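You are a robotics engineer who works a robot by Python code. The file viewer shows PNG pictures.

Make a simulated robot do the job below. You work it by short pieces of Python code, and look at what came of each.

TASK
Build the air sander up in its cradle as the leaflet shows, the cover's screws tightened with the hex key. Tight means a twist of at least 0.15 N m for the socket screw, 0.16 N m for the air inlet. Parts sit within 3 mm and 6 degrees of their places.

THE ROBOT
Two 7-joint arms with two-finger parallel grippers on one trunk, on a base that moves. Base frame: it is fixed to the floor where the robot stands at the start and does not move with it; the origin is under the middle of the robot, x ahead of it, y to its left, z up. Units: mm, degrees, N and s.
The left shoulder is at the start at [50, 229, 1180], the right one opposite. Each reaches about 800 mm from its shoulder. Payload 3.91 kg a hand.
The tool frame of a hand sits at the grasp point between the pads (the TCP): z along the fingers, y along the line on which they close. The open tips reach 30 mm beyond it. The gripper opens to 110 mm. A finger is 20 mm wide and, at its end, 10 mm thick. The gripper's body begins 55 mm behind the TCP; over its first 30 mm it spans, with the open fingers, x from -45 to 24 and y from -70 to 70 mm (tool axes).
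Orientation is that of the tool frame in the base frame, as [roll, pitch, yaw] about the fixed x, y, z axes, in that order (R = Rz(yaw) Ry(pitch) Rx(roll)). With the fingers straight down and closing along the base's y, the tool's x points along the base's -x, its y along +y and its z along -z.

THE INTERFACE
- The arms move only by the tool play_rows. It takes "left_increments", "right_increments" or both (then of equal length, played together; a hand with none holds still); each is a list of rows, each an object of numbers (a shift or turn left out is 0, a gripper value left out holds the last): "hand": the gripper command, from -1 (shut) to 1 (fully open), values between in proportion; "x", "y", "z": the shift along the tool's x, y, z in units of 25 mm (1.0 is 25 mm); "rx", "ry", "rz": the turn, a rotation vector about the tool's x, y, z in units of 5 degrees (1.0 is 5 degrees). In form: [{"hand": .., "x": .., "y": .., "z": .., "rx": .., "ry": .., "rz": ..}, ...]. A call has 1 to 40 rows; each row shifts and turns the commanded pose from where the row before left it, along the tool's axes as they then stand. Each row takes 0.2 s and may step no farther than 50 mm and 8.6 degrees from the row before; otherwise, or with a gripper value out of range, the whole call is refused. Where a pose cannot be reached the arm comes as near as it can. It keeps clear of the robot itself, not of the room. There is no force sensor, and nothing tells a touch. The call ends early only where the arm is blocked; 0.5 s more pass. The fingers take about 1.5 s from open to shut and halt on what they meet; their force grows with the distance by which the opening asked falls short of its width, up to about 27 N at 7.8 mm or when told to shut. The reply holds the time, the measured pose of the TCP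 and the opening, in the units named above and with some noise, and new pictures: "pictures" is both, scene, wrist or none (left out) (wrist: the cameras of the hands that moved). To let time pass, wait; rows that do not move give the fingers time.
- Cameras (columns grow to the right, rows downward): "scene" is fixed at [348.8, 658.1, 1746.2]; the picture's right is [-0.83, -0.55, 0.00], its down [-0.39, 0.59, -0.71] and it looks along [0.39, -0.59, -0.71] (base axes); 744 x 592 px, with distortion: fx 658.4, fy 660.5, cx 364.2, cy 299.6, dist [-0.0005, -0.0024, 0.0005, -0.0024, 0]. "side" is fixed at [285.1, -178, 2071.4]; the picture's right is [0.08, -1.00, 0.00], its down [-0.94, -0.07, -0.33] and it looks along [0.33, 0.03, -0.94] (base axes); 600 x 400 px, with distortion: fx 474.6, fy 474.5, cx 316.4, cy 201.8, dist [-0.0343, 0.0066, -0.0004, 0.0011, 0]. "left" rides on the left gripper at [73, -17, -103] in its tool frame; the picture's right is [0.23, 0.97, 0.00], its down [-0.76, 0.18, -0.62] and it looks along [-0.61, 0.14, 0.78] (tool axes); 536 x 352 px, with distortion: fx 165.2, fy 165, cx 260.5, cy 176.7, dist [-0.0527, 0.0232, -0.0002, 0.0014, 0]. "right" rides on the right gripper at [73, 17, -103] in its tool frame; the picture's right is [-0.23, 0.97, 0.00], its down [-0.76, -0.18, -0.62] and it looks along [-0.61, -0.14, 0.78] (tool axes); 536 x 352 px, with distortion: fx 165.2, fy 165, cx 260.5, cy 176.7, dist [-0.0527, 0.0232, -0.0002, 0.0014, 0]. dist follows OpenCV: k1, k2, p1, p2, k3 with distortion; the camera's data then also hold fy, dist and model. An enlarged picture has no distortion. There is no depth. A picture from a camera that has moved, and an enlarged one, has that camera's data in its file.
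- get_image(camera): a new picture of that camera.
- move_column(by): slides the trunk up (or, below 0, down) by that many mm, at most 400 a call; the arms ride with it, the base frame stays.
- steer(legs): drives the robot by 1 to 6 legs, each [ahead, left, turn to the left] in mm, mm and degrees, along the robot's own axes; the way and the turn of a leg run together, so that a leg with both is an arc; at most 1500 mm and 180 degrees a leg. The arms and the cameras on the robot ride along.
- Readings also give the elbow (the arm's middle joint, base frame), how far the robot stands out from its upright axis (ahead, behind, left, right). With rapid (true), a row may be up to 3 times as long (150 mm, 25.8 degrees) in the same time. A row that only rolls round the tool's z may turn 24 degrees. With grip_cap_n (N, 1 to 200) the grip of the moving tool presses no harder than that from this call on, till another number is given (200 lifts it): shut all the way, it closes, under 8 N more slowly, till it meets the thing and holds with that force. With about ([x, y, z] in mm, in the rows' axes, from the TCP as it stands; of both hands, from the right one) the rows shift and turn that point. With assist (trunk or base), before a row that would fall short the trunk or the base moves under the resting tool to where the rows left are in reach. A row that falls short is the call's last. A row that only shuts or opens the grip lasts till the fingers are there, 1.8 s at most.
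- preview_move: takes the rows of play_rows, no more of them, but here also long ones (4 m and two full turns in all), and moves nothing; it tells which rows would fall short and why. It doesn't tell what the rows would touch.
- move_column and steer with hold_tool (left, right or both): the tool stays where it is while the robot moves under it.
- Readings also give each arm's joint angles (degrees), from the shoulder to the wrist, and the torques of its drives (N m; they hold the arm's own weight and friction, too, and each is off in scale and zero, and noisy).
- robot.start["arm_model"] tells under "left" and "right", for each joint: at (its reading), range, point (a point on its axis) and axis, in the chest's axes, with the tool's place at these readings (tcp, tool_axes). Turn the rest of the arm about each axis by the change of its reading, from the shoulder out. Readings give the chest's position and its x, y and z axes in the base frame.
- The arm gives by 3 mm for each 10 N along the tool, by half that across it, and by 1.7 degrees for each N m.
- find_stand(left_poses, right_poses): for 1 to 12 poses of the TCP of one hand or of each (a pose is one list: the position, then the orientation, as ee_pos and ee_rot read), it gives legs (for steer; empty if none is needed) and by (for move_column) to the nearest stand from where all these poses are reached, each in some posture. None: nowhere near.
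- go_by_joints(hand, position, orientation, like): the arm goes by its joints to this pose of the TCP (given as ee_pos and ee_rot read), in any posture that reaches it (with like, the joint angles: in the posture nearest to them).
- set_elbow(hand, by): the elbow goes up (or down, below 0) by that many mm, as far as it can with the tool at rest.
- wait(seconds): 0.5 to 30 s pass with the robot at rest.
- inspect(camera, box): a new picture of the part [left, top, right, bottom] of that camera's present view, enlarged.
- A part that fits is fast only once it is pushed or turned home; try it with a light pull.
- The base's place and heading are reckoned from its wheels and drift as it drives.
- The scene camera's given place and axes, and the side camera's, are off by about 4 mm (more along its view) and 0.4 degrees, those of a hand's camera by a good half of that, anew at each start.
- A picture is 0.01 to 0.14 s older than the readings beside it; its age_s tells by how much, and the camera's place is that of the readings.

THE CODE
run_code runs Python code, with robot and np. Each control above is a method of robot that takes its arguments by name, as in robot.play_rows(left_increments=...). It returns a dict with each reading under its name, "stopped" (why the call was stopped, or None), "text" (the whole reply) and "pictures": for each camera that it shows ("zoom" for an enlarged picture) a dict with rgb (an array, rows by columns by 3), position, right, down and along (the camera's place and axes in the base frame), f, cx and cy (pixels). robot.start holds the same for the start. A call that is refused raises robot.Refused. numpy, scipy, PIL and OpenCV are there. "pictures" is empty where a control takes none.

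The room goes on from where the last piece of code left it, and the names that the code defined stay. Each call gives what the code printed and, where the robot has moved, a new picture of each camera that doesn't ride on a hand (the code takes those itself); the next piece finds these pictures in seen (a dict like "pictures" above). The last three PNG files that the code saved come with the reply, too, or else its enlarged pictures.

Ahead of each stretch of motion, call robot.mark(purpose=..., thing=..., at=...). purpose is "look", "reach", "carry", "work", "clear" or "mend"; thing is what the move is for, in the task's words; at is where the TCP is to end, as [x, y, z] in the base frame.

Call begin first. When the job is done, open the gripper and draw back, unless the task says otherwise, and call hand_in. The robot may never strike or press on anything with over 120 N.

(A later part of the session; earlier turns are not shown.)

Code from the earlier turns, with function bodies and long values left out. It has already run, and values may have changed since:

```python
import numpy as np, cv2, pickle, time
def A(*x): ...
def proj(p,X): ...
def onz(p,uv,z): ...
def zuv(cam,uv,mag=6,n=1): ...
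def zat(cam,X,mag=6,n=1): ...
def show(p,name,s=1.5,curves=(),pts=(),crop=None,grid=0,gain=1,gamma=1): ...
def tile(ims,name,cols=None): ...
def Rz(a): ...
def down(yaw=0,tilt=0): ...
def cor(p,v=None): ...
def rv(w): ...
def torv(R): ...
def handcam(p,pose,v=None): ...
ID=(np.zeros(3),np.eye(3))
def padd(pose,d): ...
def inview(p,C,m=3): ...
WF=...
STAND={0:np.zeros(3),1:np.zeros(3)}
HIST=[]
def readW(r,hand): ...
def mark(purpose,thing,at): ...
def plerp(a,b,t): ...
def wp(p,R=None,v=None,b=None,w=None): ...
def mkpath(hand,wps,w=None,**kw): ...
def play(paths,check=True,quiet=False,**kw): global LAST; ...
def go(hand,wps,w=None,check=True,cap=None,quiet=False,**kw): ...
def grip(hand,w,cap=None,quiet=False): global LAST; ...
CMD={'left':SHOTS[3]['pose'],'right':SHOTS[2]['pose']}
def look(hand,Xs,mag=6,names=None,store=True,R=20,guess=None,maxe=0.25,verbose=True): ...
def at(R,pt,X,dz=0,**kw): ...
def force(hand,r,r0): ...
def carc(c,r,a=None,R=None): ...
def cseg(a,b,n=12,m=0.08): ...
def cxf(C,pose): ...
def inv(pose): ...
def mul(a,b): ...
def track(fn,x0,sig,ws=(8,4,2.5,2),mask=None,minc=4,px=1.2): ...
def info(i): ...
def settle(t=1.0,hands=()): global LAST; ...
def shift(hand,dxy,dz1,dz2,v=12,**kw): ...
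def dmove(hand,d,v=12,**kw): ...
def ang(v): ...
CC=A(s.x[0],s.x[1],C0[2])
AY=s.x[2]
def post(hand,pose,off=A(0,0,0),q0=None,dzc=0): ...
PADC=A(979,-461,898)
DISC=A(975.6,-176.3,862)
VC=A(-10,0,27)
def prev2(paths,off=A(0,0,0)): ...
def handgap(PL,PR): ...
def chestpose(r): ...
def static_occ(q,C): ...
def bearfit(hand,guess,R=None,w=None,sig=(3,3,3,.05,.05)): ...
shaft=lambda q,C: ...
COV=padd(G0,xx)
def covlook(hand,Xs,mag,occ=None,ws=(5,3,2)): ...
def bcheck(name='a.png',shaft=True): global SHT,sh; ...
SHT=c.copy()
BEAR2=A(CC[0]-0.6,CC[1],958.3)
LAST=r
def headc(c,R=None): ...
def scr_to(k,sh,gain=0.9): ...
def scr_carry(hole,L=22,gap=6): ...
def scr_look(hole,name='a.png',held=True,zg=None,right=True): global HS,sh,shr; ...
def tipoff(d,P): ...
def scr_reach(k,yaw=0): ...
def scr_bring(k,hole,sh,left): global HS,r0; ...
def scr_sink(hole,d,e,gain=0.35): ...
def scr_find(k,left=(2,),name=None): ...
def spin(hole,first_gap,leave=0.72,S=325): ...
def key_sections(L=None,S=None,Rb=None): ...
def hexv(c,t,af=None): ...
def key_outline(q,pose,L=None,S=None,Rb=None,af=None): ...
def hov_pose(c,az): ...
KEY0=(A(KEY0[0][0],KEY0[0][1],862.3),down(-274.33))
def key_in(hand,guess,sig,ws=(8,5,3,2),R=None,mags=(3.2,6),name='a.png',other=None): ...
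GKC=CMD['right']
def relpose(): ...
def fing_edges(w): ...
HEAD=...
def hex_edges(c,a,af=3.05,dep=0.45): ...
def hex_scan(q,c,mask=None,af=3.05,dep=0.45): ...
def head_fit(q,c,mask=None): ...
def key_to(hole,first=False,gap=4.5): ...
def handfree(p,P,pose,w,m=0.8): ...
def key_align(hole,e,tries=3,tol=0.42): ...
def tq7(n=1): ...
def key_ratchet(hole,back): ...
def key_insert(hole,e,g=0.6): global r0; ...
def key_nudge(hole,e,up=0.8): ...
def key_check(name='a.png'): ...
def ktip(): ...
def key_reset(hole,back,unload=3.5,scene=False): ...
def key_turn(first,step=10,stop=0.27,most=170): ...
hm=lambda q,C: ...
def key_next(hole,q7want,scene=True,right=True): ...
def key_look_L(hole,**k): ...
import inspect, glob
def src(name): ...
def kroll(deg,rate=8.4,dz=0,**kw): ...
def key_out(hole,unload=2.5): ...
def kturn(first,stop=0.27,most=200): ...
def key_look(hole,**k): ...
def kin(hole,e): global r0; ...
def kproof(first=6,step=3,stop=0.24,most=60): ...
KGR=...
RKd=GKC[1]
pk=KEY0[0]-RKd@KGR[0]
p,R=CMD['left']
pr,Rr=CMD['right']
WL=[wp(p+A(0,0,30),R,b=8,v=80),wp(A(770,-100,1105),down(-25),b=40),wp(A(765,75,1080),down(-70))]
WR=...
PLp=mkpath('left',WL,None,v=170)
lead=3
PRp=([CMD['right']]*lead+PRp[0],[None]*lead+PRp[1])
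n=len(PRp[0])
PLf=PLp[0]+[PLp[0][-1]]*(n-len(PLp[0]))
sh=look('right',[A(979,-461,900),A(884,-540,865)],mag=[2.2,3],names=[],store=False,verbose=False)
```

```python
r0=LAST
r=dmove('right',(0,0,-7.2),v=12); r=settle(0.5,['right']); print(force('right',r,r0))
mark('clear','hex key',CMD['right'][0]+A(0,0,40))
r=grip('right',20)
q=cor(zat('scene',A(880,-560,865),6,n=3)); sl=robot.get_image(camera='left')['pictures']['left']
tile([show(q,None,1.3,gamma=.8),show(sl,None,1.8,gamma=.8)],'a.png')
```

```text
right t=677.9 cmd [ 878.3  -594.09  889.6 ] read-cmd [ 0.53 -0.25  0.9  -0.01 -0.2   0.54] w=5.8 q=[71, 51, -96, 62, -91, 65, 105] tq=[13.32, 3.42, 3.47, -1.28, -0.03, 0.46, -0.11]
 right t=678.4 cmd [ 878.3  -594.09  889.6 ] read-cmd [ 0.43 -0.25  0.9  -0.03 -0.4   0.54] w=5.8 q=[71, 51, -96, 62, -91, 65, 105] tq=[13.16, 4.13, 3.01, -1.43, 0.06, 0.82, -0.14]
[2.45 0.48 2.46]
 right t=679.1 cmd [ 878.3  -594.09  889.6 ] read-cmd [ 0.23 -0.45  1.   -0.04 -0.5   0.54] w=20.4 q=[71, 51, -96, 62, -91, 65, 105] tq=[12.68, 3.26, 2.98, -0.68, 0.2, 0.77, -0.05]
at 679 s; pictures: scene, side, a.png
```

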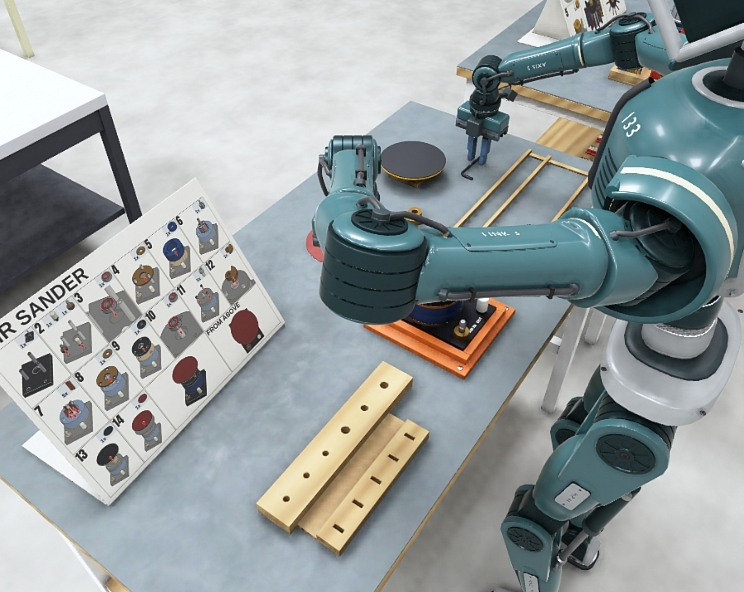

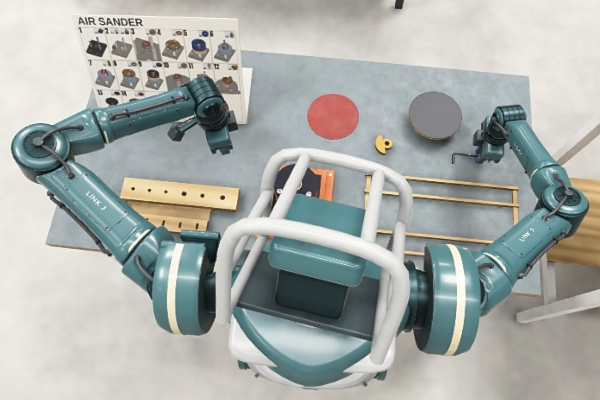

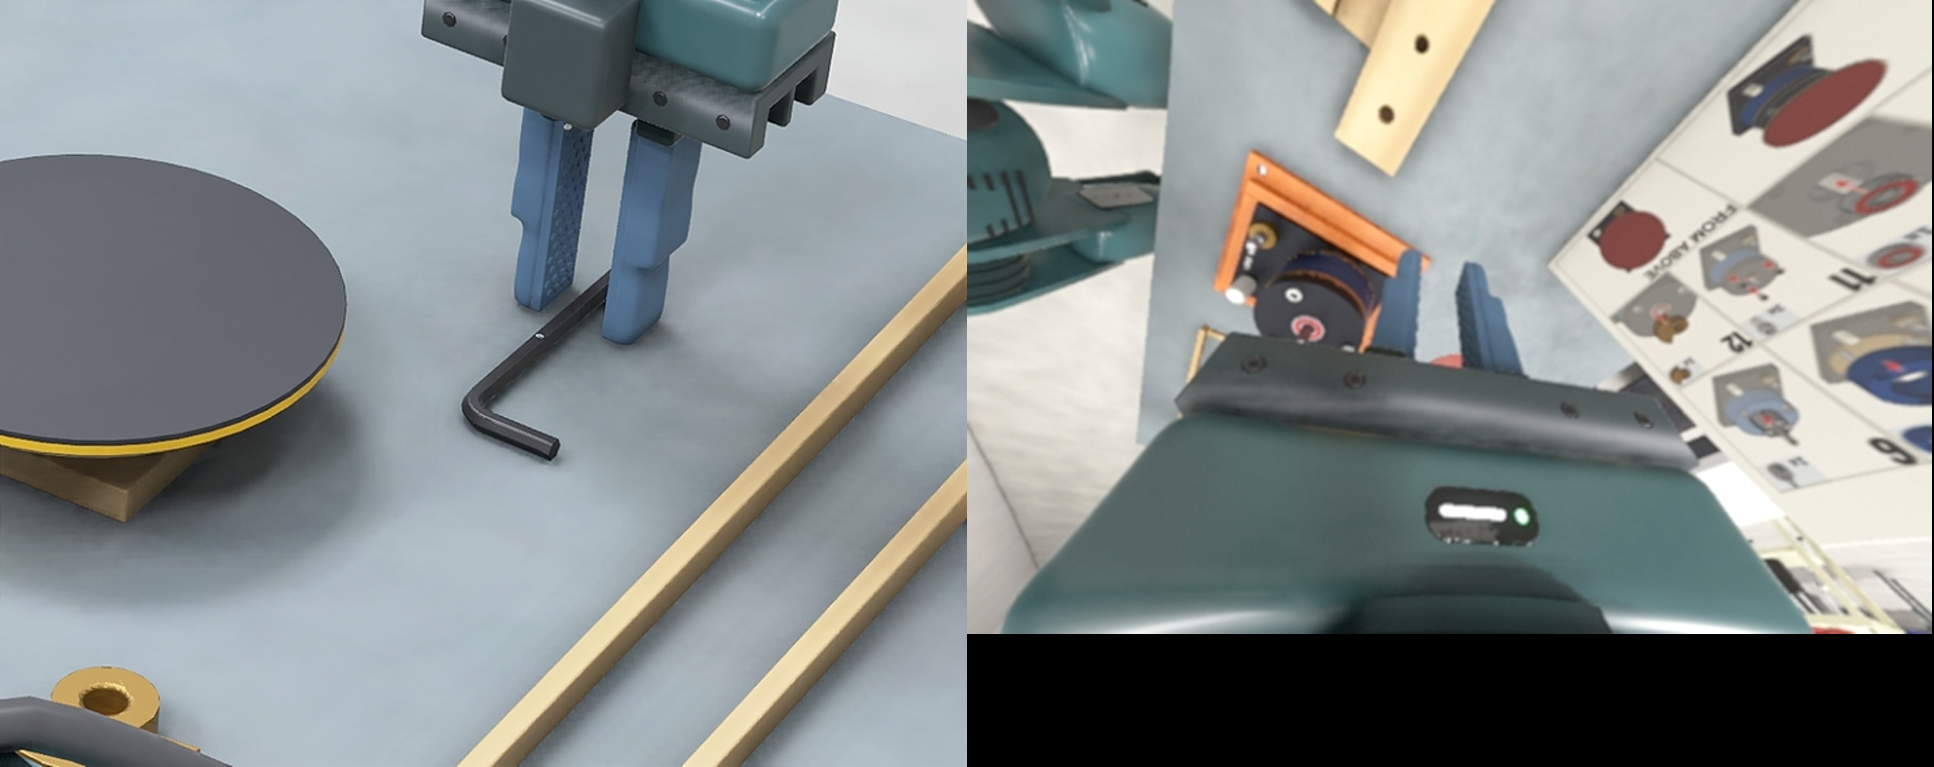

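```python
CW=(A(894.87,-332.9,870.4),Rz(103))
def cwgrasp(CW,yaw,z=891.3): return A(*(CW[0]+CW[1]@A(8.5,0,0))[:2],z),down(yaw)
g=cwgrasp(CW,193); p,R=CMD['right']
mark('reach','counterweight',g[0])
go('right',[wp(p+A(0,0,22),R,b=8,v=90),wp(A(872,-545,968),down(105),b=35),wp(A(880,-370,968),down(180),b=35,w=62),wp(g[0]+A(0,0,26),g[1],v=110,w=62)],v=220,wmax=42); settle(0.5,['right'])
def cwcurves(ha=70,ro=32,rh=15,rb=6.6):
    return np.vstack([carc((0,0,0),rh,np.arange(ha+6,360-ha-5,5.)),carc((0,0,0),ro,np.arange(-ha+3,ha-2,3.)),carc((0,0,0),rb,np.arange(0,360,12.))]+[cseg(Rz(s*ha)@A(rh+1.5,0,0),Rz(s*ha)@A(ro-1,0,0),14) for s in(-1,1)])
sh=look('right',[CW[0]+CW[1]@A(8,0,0)],mag=[4.5],names=[],store=False,verbose=False); q=sh['q'][0]
CWC=cwcurves(); k=handfree(q,cxf(CWC,CW),sh['pose'],LAST['right_width'],1)
fn=lambda x:[(q,cxf(cwcurves(70+x[4],32+x[5],15+x[6],6.6+x[7])[:len(k)][k] if False else CWC[k],padd(CW,[x[0],x[1],x[2],0,0,x[3]])))]
x,i=track(fn,np.zeros(4),[2,2,.5,4],(14,8,4,2)); print(x,info(i))
tile([show(q,None,2.5,curves=[fn(x)[0][1][:,:3]],gamma=.8)],'a.png')
```

```text
right t=683.3 cmd [ 892.96 -324.62  917.3 ] read-cmd [-1.49  2.35 -1.7  -0.15 -0.24  0.51] w=62.3 q=[77, 26, -100, 72, -97, 71, 34] tq=[17.94, -1.66, 4.2, -0.87, 0.18, 0.38, -0.12]
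 right t=683.8 cmd [ 892.96 -324.62  917.3 ] read-cmd [-1.89  2.25 -1.9  -0.05 -0.22  0.51] w=62.3 q=[77, 26, -100, 72, -97, 71, 34] tq=[17.65, -0.61, 4.59, -0.76, 0.09, 0.23, -0.15]
[-1.09  1.25  1.06  0.79] {'n': 101, 'good': 58, 'med': 0.82, 'sd': array([0.18, 0.07, 0.34, 0.29])}
at 684 s; pictures: scene, side, a.png
```

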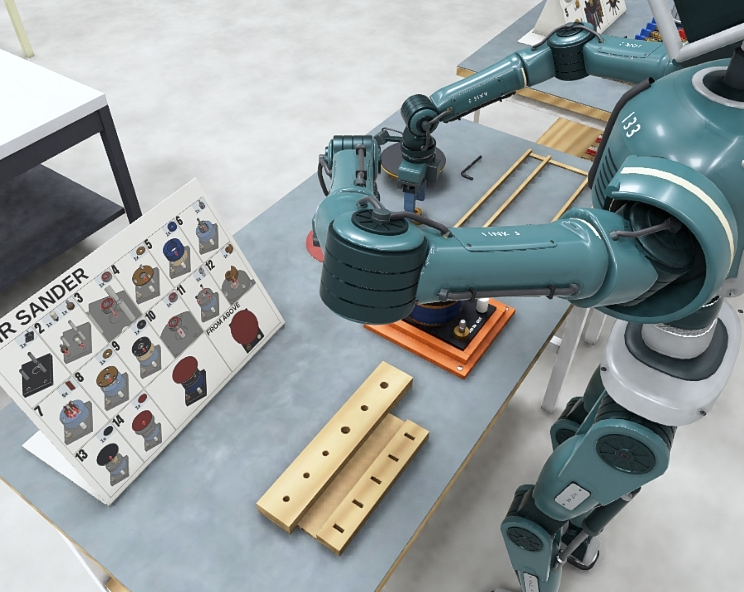

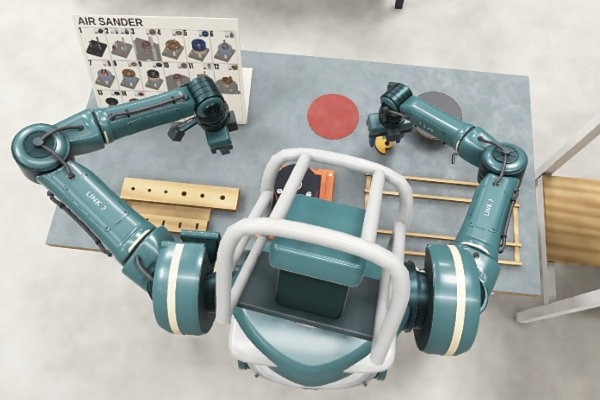

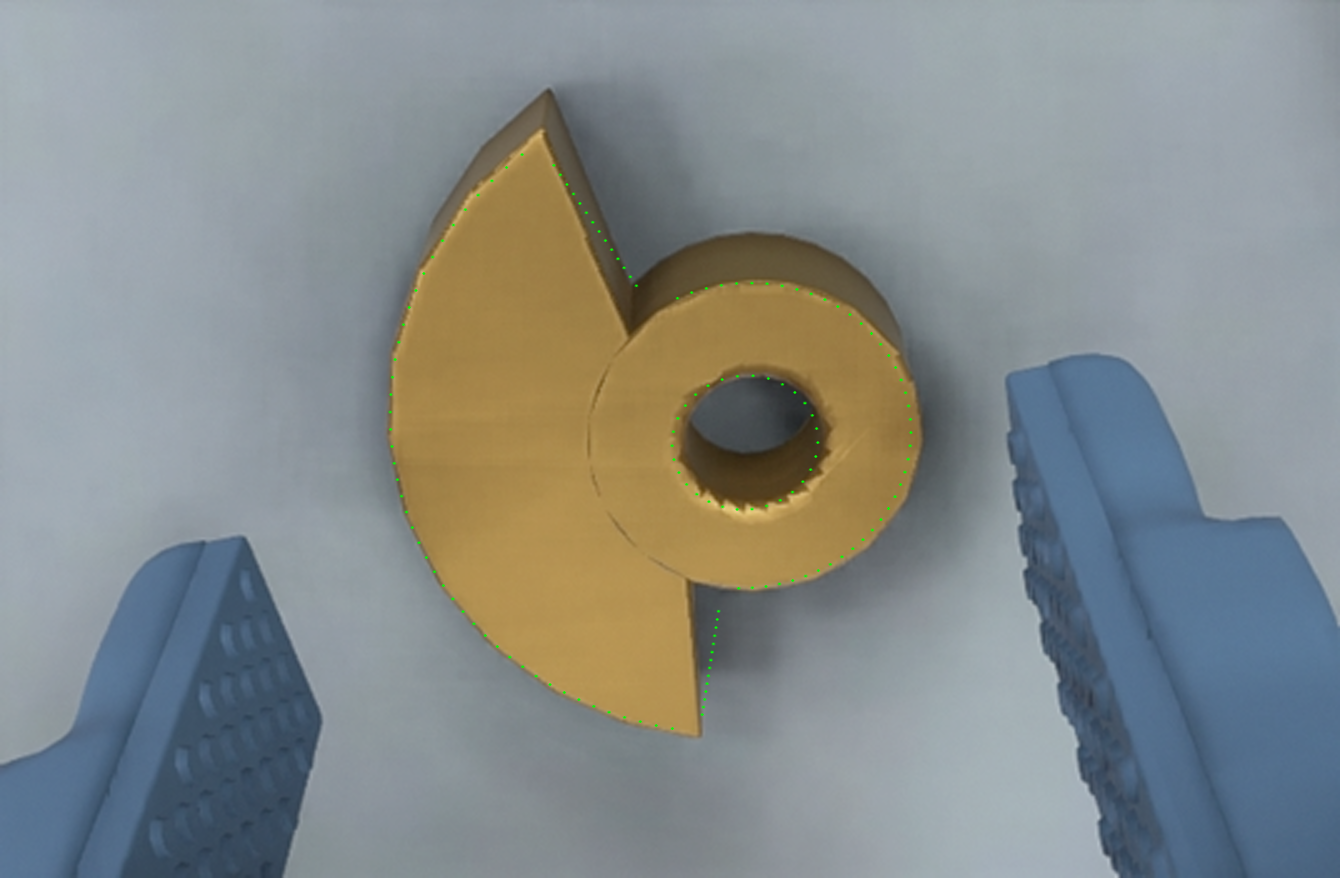

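```python
px=lambda u,v:((u+.5)/2.5-.5,(v+.5)/2.5-.5)
hubc=np.vstack([carc((0,0,0),15,np.arange(75,286,5.))])
x,i=track(lambda x:[(q,cxf(carc((0,0,0),x[2],np.arange(75,286,5.)),(A(x[0],x[1],870.4),CW[1])))],A(893.5,-332.2,15),[1,1,1],(8,4,2)); print(x,info(i))
c=A(x[0],x[1],870.4)
pts=np.array([onz(q,px(*u),870.4) for u in [(542,129),(699,737),(628,337),(688,579),(393,400),(470,197),(420,272)]])
d=pts-c; print(np.c_[np.linalg.norm(d,axis=1),[ang(v) for v in d]])
ya=ang(pts[0]-pts[1])+90; print('heavy',ya); print(d@Rz(ya))
print(onz(q,px(549,90),859.3)-pts[0])
```

```text
[ 893.21 -332.45   15.22] {'n': 43, 'good': 42, 'med': 0.24, 'sd': array([0.07, 0.12, 0.08])}
[[ 33.36  33.26]
 [ 32.92 172.64]
 [ 15.23  48.11]
 [ 15.21 158.17]
 [ 32.71  82.82]
 [ 33.14  47.67]
 [ 33.19  61.44]]
heavy 103.0905649592952
[[ 11.5  -31.32   0.  ]
 [ 11.5   30.84   0.  ]
 [  8.74 -12.47   0.  ]
 [  8.71  12.48   0.  ]
 [ 30.68 -11.33   0.  ]
 [ 18.81 -27.28   0.  ]
 [ 24.8  -22.06   0.  ]]
[ -0.11  -0.05 -11.1 ]
at 684 s; pictures: none, as the robot has not moved
```

```python
def cwcurves(ro=32.7,rh=15,rb=6.9):
    return np.vstack([carc((0,0,0),rh,np.arange(62,299,5.)),carc((0,0,0),ro,np.arange(-67,68,3.))]+[cseg(A(8.8,s*13.5,0),A(11.25,s*29.8,0),16) for s in(-1,1)])
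CW=(c,Rz(103.1)); t=c+CW[1]@A(8.9,0,0); d=t-sh['pose'][0]; print(d,sh['pose'][0])
p,R=CMD['right']
go('right',[wp(p+A(d[0],d[1],-10),down(192.7),b=3),wp(A(p[0]+d[0],p[1]+d[1],892.3),down(192.7))],v=40); r0=LAST
def cw_in(guess,name='a.png',sig=(2,2,1,1,1,3)):
    w=LAST['right_width']; base=robot.get_image(camera='right')['pictures']['right']; base['cam']='right'; b=handcam(base,ID)
    q=handcam(zuv('right',proj(b,guess[0]+guess[1]@A(8,0,0))[0],4.2),ID); C=cwcurves(); C=C[handfree(q,cxf(C,guess),ID,w,0.8)]
    x,i=track(lambda x:[(q,cxf(C,padd(guess,x)))],np.zeros(6),list(sig),(12,6,3,2)); G=padd(guess,x); print(' cw in hand',G[0],'turn',x[3:],info(i))
    if name: tile([show(q,None,2.2,curves=[cxf(C,G)[:,:3]],gamma=.8)],name)
    return G
CWG=cw_in(mul(inv((A(t[0],t[1],readW(LAST,'right')[0][2]),down(193))),CW),sig=(2,2,1.5,.2,.2,2))
```

```text
[  0.85  -1.34 -46.28] [ 890.34 -322.44  916.68]
 right t=684.9 cmd [ 893.81 -325.96  892.3 ] read-cmd [-2.34  2.59  0.2  -0.07 -0.12  0.81] w=62.3 q=[75, 26, -100, 70, -98, 70, 34] tq=[17.72, -1.46, 4.08, -0.75, 0.0, 0.19, -0.08]
 cw in hand [ 0.67  9.91 20.63] turn [-0.11 -0.01  0.44] {'n': 124, 'good': 118, 'med': 0.51, 'sd': array([0.14, 0.06, 0.25, 0.18, 0.18, 0.16])}
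at 685 s; pictures: scene, side, a.png
```

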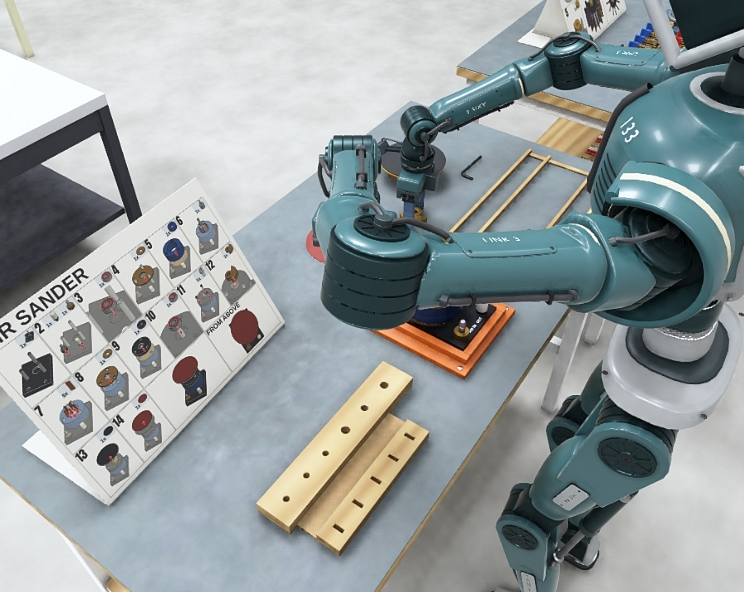

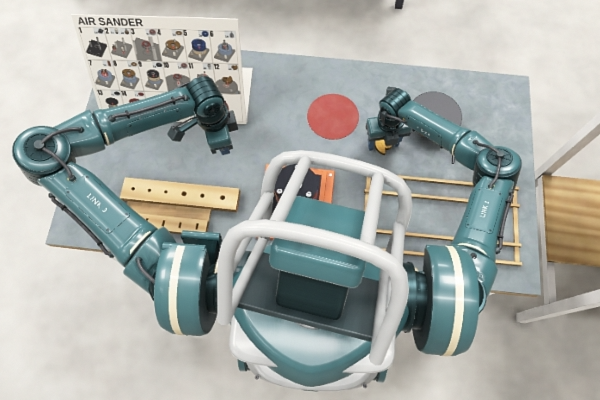

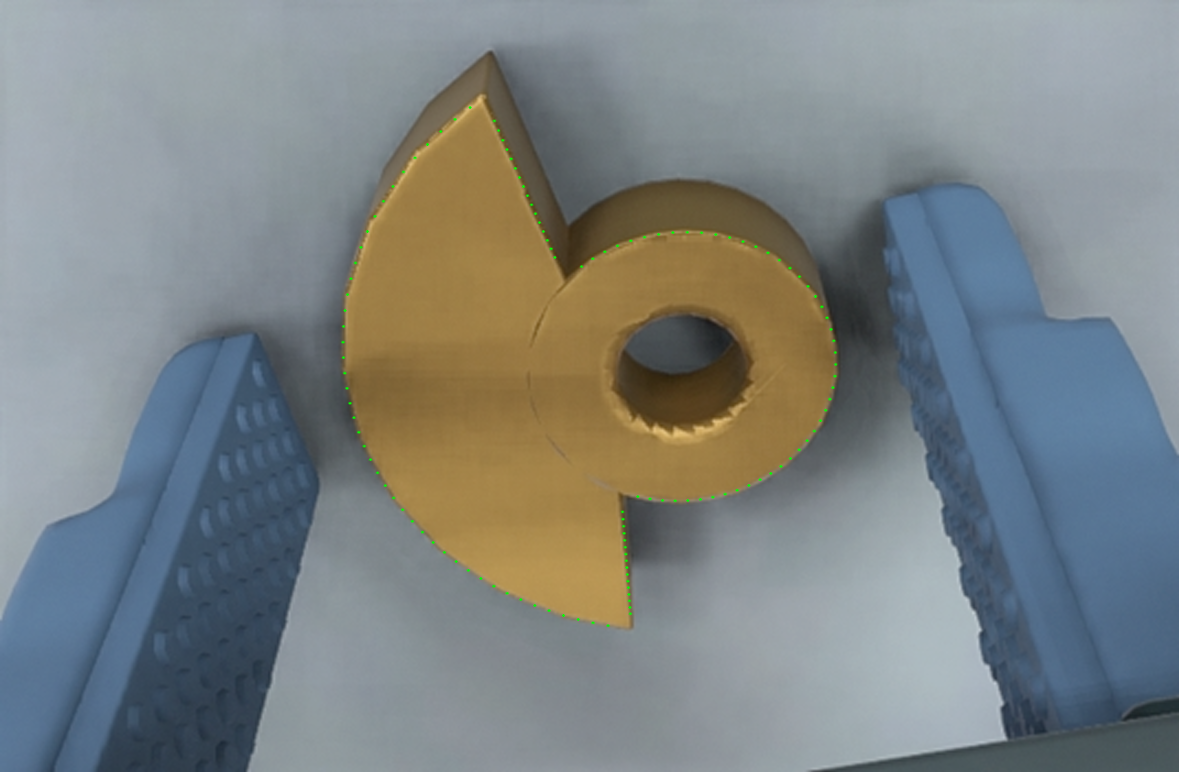

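```python
r=grip('right',0,cap=200)
CWG=cw_in((CWG[0]*A(1,0,1)+A(0,8.9,0),CWG[1]),sig=(1,1,.7,.5,.5,2),name=None)
RT_=Rz(AY-90)@CWG[1].T; print(torv(RT_@down(358.4).T))
yawp=358.4+torv(RT_@down(358.4).T)[2]; RPl=down(yawp)
SHC=A(CC[0]-0.4,CC[1],982.3); bot=CWG[0]+CWG[1]@A(0,0,-11.1)
mark('carry','counterweight',SHC-A(0,0,24)-RPl@bot)
p,R=CMD['right']
if 44<r['right_width']<49:
    go('right',[wp(p+A(0,0,25),R,b=10,v=90),wp(A(850,-290,1000),down(235),b=40),wp(A(755,-160,1040),down(330),b=35),at(RPl,bot,SHC,22,b=8,v=120),at(RPl,bot,SHC,8,v=40)],v=200,wmax=42); settle(0.6,['right'])
    CWG=cw_in(CWG,sig=(1,1,.7,.7,.7,2))
```

```text
right t=686.0 cmd [ 893.81 -325.96  892.3 ] read-cmd [-2.34  2.49  0.3  -0.17 -0.14  0.31] w=47.1 q=[75, 26, -100, 70, -98, 70, 34] tq=[18.0, -0.92, 4.36, -0.59, 0.1, 0.28, -0.08]
 cw in hand [ 0.73  8.75 20.48] turn [-0.47  0.01 -0.47] {'n': 116, 'good': 109, 'med': 0.4, 'sd': array([0.16, 0.07, 0.29, 0.31, 0.34, 0.14])}
[-0.58  0.01 -0.15]
 right t=691.3 cmd [ 719.29 -103.37 1021.88] read-cmd [-6.2  -0.55 -2.58 -0.11 -0.3   0.46] w=47.1 q=[88, 4, -99, 99, -93, 81, -84] tq=[15.49, -1.0, 5.32, -0.83, 0.06, 0.19, -0.03]
 right t=691.9 cmd [ 719.29 -103.37 1021.88] read-cmd [-6.3  -0.75 -2.38 -0.11 -0.3   0.36] w=47.1 q=[88, 4, -99, 99, -93, 81, -84] tq=[15.32, -1.09, 5.09, -0.92, 0.15, 0.27, -0.1]
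 cw in hand [ 0.43  8.75 20.81] turn [-0.26  0.11  0.04] {'n': 117, 'good': 114, 'med': 0.33, 'sd': array([0.15, 0.06, 0.27, 0.33, 0.35, 0.16])}
at 692 s; pictures: scene, side, a.png
```

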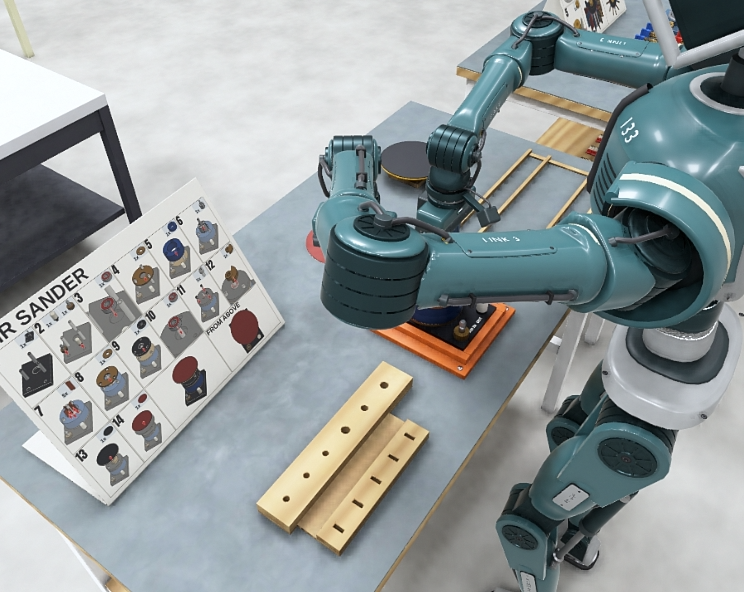

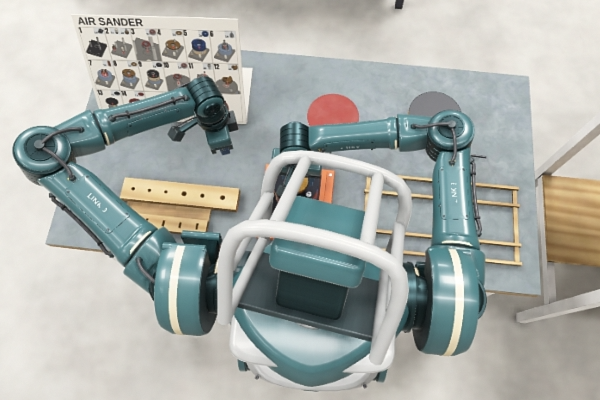

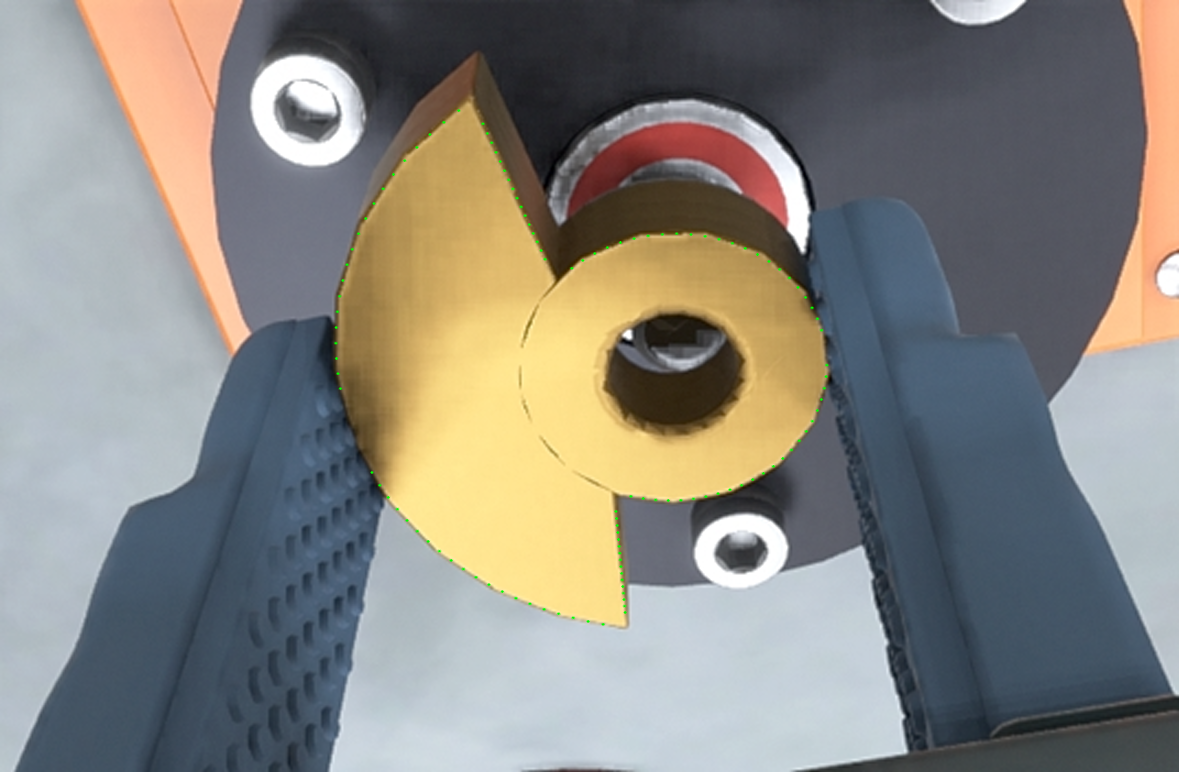

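```python
print(BEAR2,COV[0],SHT if np.size(SHT)<8 else '')
ST3=np.vstack([cxf(carc((0,0,0),55.92,np.arange(0,360,2.)),COV)]+[headc(HEAD[n]) for n in HEAD])
def cwocc(q,C,G,m=1.0):
    o=G[1].T@(q['position']-G[0]); X=(C[:,:3]-G[0])@G[1]; hit=np.zeros(len(C),bool)
    for z in (0,-5.5,-11.1):
        t=(z-X[:,2])/(o[2]-X[:,2]); P=X+(o-X)*t[:,None]; rr=np.hypot(P[:,0],P[:,1])
        hit|=(t>0)&((rr<15+m)|((rr<33+m)&(P[:,0]>8.5-m)))
    return hit
def cwlook(name='a.png'):
    w=LAST['right_width']; sh=look('right',[A(CC[0],CC[1],958)],mag=[3.0],names=[],store=False,verbose=False); p0=sh['pose']; p=sh['ps'][0]
    sl=look('left',[A(CC[0],CC[1],975)],mag=[6],names=[],store=False,verbose=False)
    q=handcam(p,p0); G=mul(p0,CWG); C=ST3[inview(q,ST3[:,:3])&handfree(q,ST3,p0,w,2)&~cwocc(q,ST3,G,2)]
    x,i=track(lambda x:[(handcam(p,padd(p0,x)),C)],np.zeros(6),[2,2,2,.12,.12,.3],(10,5,3,2),minc=2.5); P=padd(p0,x); q=handcam(p,P); G=mul(P,CWG)
    b=G[0]+G[1]@A(0,0,-11.1); print(' bore bottom - shaft top',b-SHC,'rot err',torv(G[1]@Rz(AY-90).T),'seen-read',x[:3],info(i))
    tile([show(q,None,1.9,curves=[C[:,:3],cxf(cwcurves(),G)[:,:3],carc(SHC,4,np.arange(0,360,20.))[:,:3]],gamma=.8),show(sl['q'][0],None,1.7,gamma=.8)],name)
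    return b-SHC,G
e,G=cwlook()
```

```text
[718.63 -94.49 958.3 ] [718.79 -94.55 956.19] [718.73 -94.07 982.3 ]
 bore bottom - shaft top [-4.9  -1.    5.48] rot err [ 0.82 -0.18  0.52] seen-read [ 0.54 -0.42 -0.3 ] {'n': 312, 'good': 254, 'med': 0.41, 'sd': array([0.12, 0.13, 0.16, 0.11, 0.1 , 0.07])}
at 692 s; pictures: none, as the robot has not moved
```

```python
exec(inspect.getsource(cwlook).replace('None,1.9,','None,1.8,').replace('None,1.7,','None,1.5,'))
p,R=CMD['right']
go('right',[wp(p+A(-e[0]*0.75,-e[1]*0.75,-1.5),rv([-0.6,0.1,-0.4])@R)],v=12,quiet=True); settle(0.5,['right'])
e,G=cwlook()
```

```text
right t=693.2 cmd [ 722.96 -102.62 1020.38] read-cmd [-5.08 -0.18 -1.28 -0.01 -0.28  0.66] w=47.1 q=[88, 4, -99, 97, -93, 82, -84] tq=[15.51, -0.92, 5.3, -0.71, 0.16, 0.29, -0.1]
 bore bottom - shaft top [-1.21  0.14  4.05] rot err [ 0.25 -0.09  0.46] seen-read [ 0.74 -0.38 -0.31] {'n': 305, 'good': 258, 'med': 0.32, 'sd': array([0.11, 0.13, 0.15, 0.11, 0.1 , 0.07])}
at 693 s; pictures: scene, side, a.png
```

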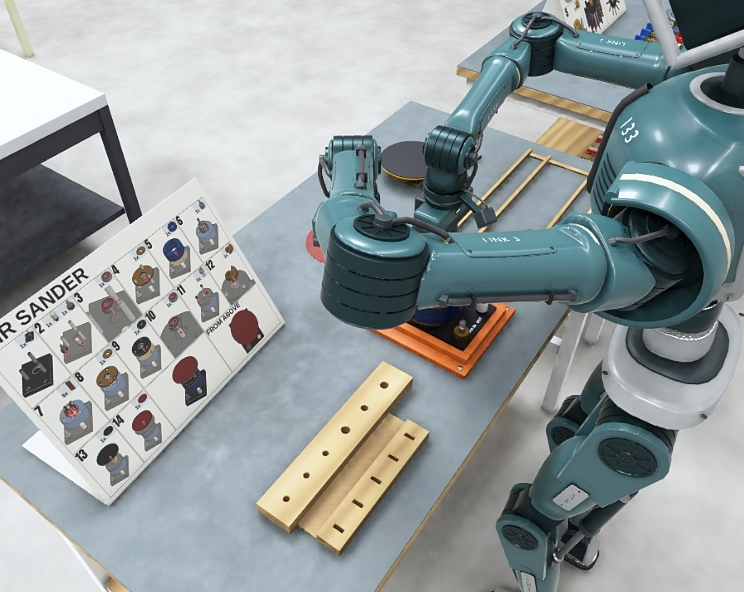

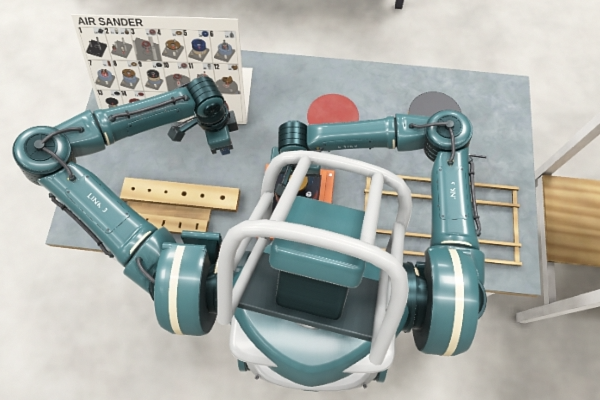

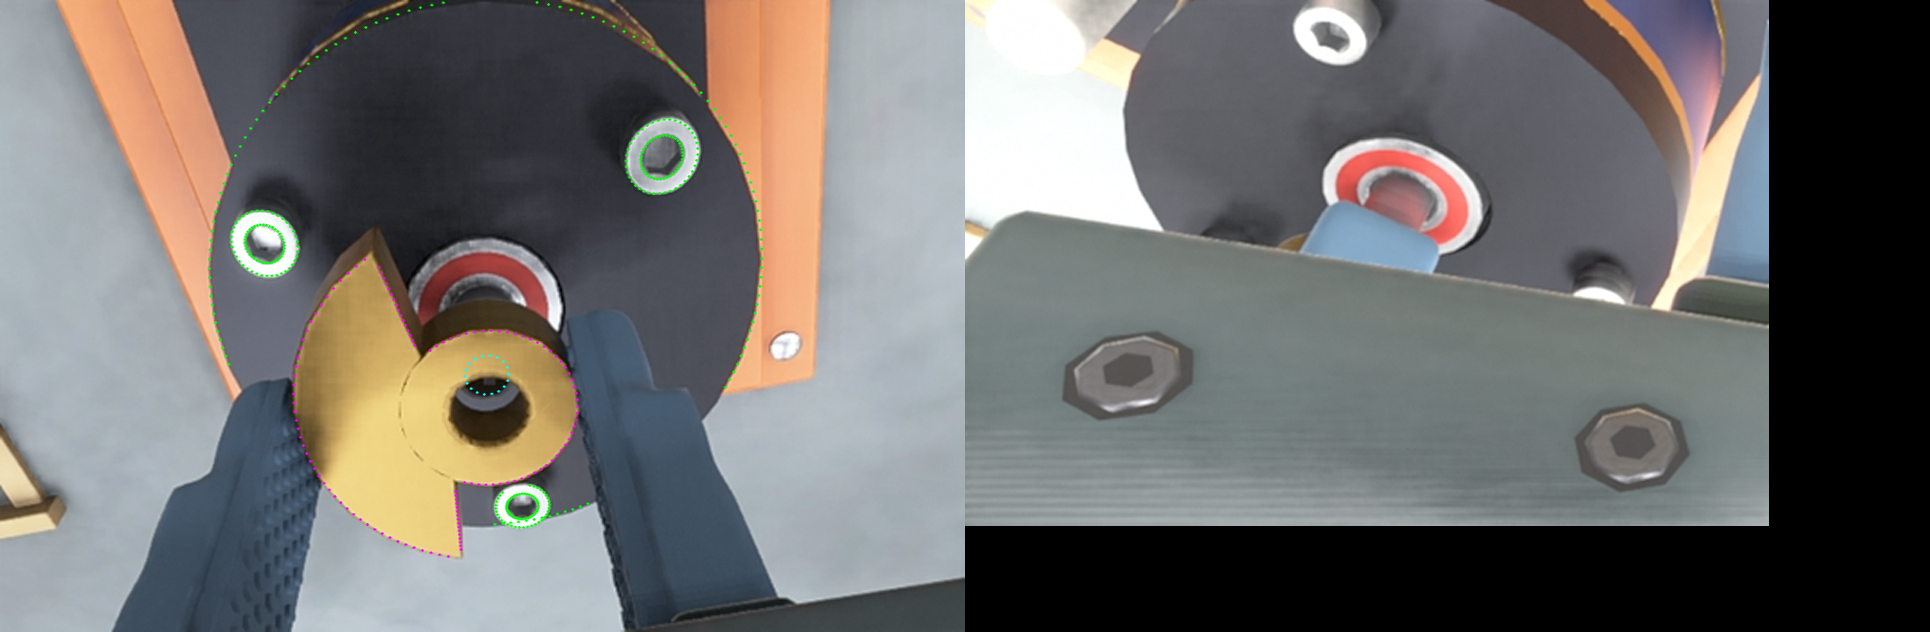

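```python
r0=LAST
shift('right',-e[:2]*0.8,2.0,9.0,v=8,quiet=True); r=settle(0.5,['right']); print('F',force('right',r,r0))
e,G=cwlook()
```

```text
right t=695.1 cmd [ 723.93 -102.73 1011.38] read-cmd [-4.55 -0.66 -0.78 -0.01 -0.28  0.66] w=47.1 q=[88, 3, -100, 97, -94, 81, -84] tq=[15.91, -1.9, 4.99, -1.04, 0.12, 0.25, -0.1]
F [-0.22 -0.39  0.71]
 bore bottom - shaft top [-0.22  0.17 -3.87] rot err [ 0.26 -0.09  0.45] seen-read [ 0.07  0.23 -0.18] {'n': 312, 'good': 262, 'med': 0.38, 'sd': array([0.1 , 0.11, 0.14, 0.11, 0.09, 0.07])}
at 695 s; pictures: scene, side, a.png
```

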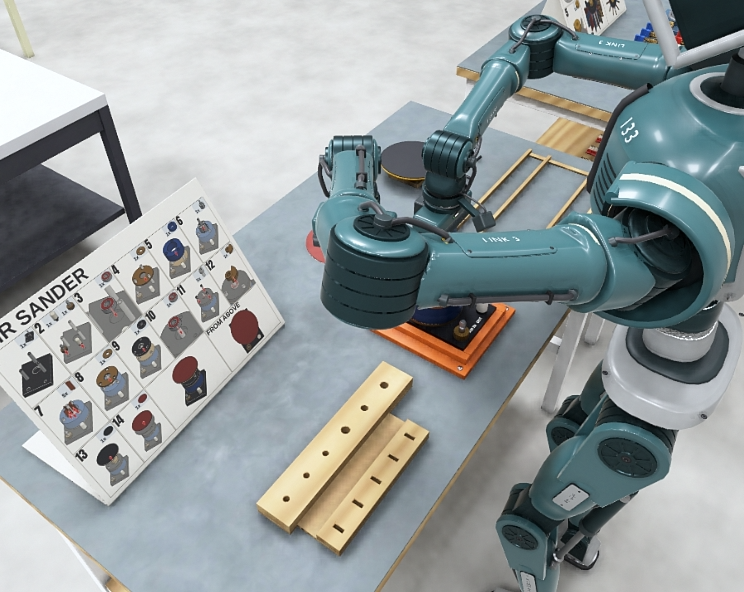

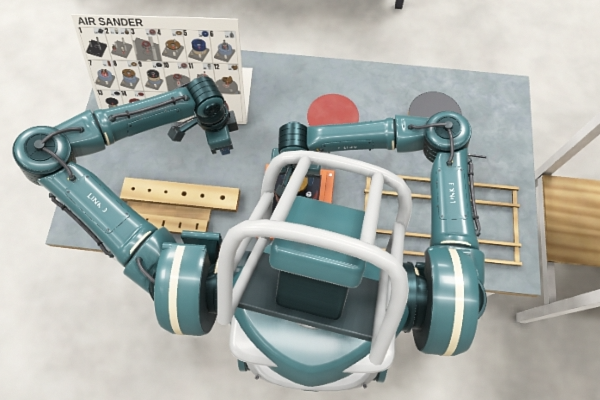

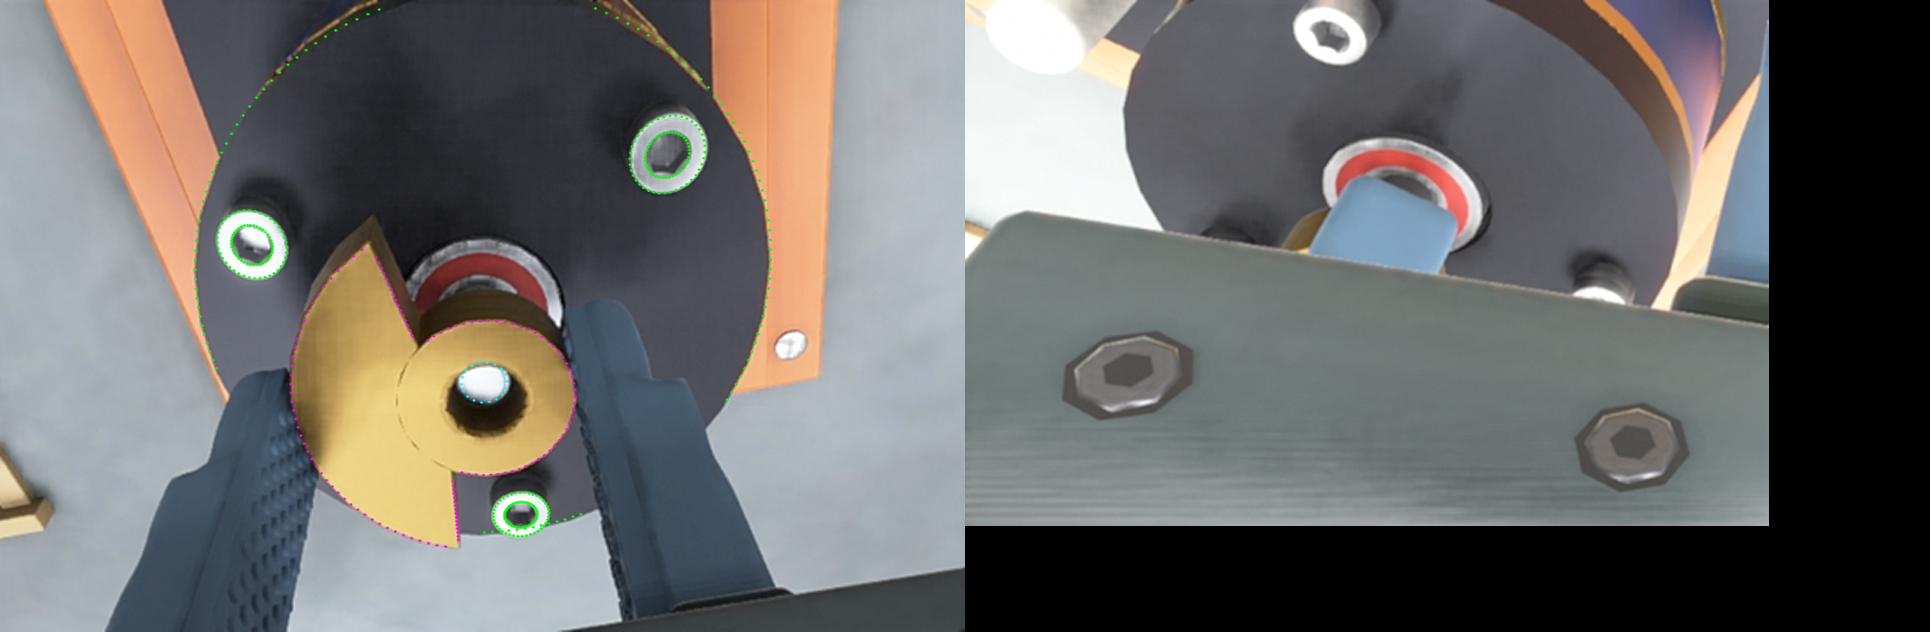

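```python
r=dmove('right',(0,0,-17),v=14,quiet=True); F=force('right',r,r0); print('F',F)
if F[2]<5:
    r=dmove('right',(0,0,-6),v=7,quiet=True); r=settle(0.5,['right']); print('F',force('right',r,r0))
CWG2=cw_in(CWG,name=None,sig=(1,1,1,.7,.7,2)); CWG=CWG2
e,G=cwlook(); print('bottom z',e[2]+SHC[2])
```

```text
F [-1.36 -1.31  1.45]
 right t=698.7 cmd [ 723.93 -102.73  988.38] read-cmd [-4.55  0.04  3.12  0.19 -0.39  0.66] w=47.1 q=[86, 3, -102, 96, -96, 79, -85] tq=[11.87, -2.77, 2.87, -1.37, -0.08, -0.14, -0.15]
F [-0.74 -2.87 10.68]
 cw in hand [ 0.41  8.68 20.66] turn [-0.24  0.19 -0.11] {'n': 118, 'good': 117, 'med': 0.27, 'sd': array([0.15, 0.06, 0.28, 0.33, 0.35, 0.14])}
 bore bottom - shaft top [  0.2    0.07 -23.37] rot err [0.82 0.04 0.59] seen-read [ 0.45 -0.84 -0.24] {'n': 329, 'good': 271, 'med': 0.5, 'sd': array([0.07, 0.08, 0.11, 0.1 , 0.08, 0.06])}
bottom z 958.933799345698
at 699 s; pictures: scene, side, a.png
```

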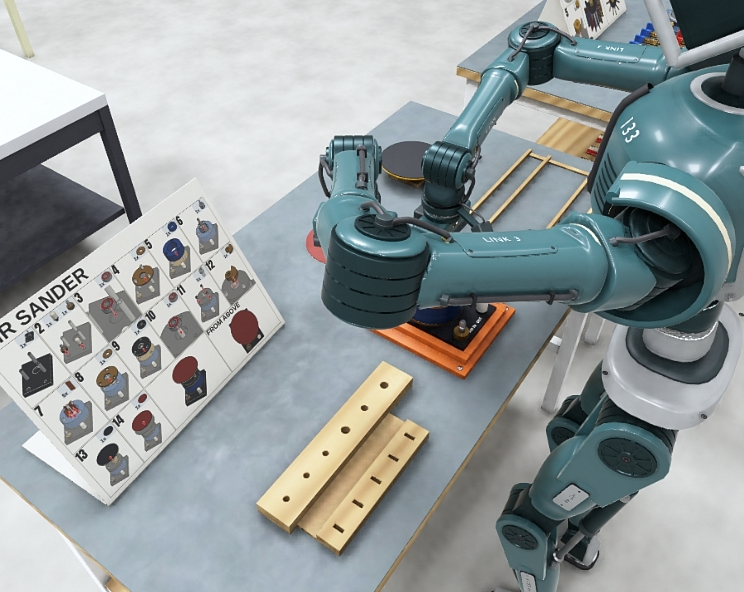

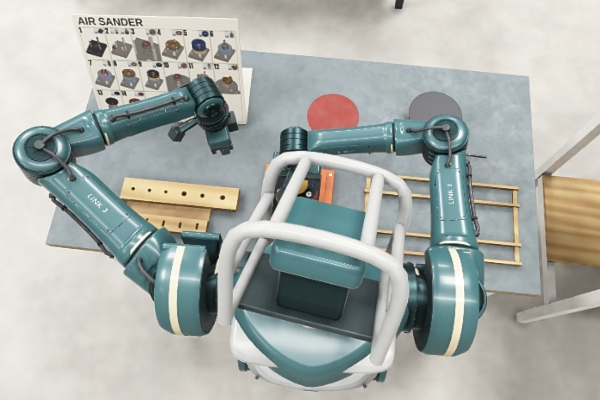

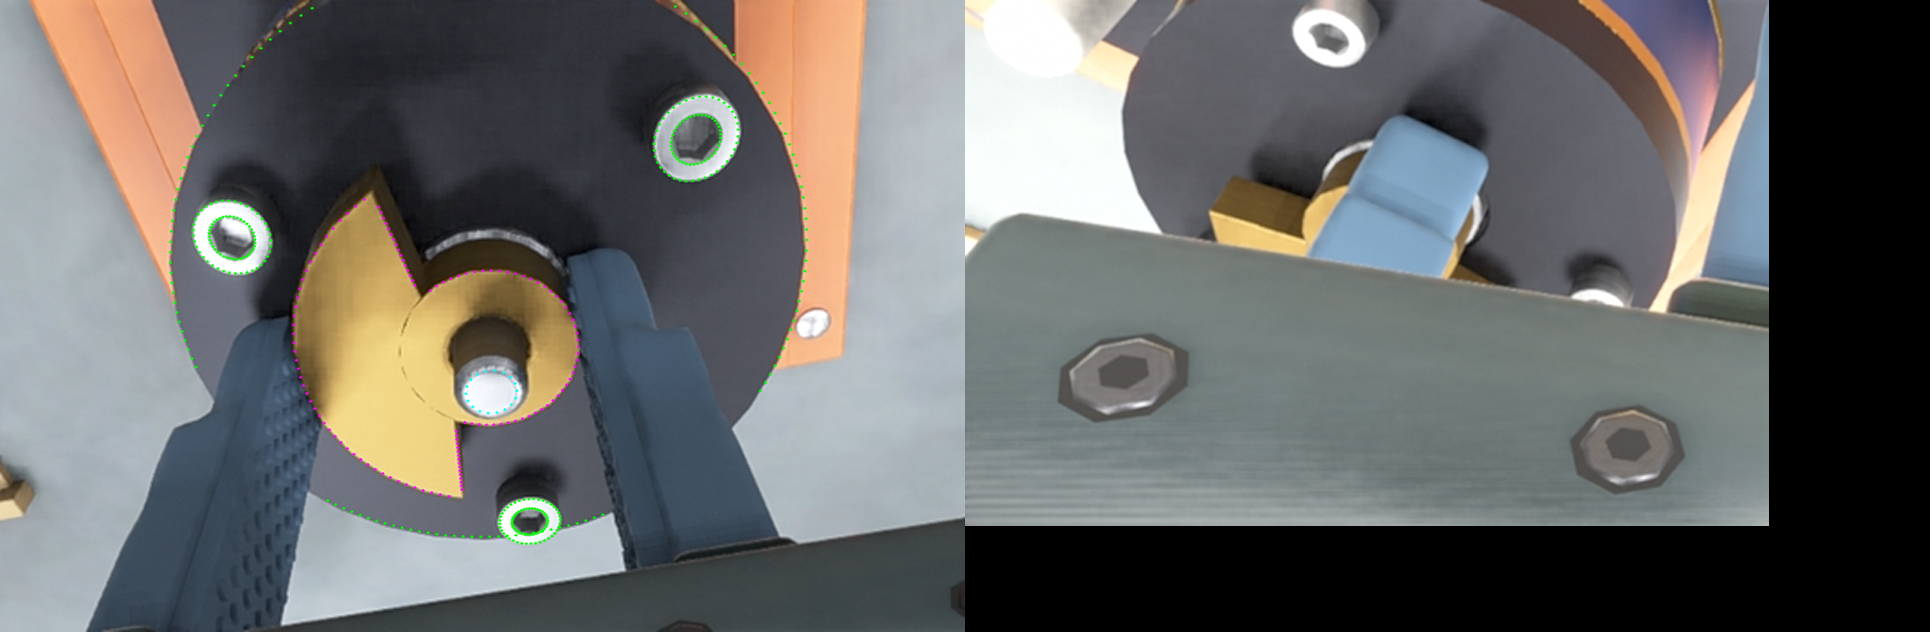

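```python
mark('work','counterweight',CMD['right'][0]-A(0,0,2.5))
r=dmove('right',(0,0.3,-2.5),v=5,quiet=True); r=settle(0.5,['right']); print('F',force('right',r,r0))
CWG=cw_in(CWG,name=None,sig=(1,1,1,.7,.7,2))
e,G=cwlook(); print('bottom z',e[2]+SHC[2])
```

```text
right t=699.9 cmd [ 723.93 -102.43  985.88] read-cmd [-4.65 -0.16  5.52 -0.01 -0.48  0.66] w=47.3 q=[86, 3, -102, 96, -96, 80, -85] tq=[9.69, -3.87, 2.64, -1.08, 0.01, -0.76, -0.1]
F [ 0.11 -6.15 14.73]
 cw in hand [ 0.44  8.65 20.47] turn [-0.28  0.14 -0.01] {'n': 121, 'good': 120, 'med': 0.27, 'sd': array([0.15, 0.06, 0.27, 0.33, 0.34, 0.14])}
 bore bottom - shaft top [  0.13   0.13 -23.32] rot err [0.84 0.06 0.58] seen-read [ 0.04  0.04 -0.32] {'n': 331, 'good': 262, 'med': 0.46, 'sd': array([0.07, 0.08, 0.11, 0.1 , 0.08, 0.06])}
bottom z 958.9772082898478
at 700 s; pictures: scene, side, a.png
```

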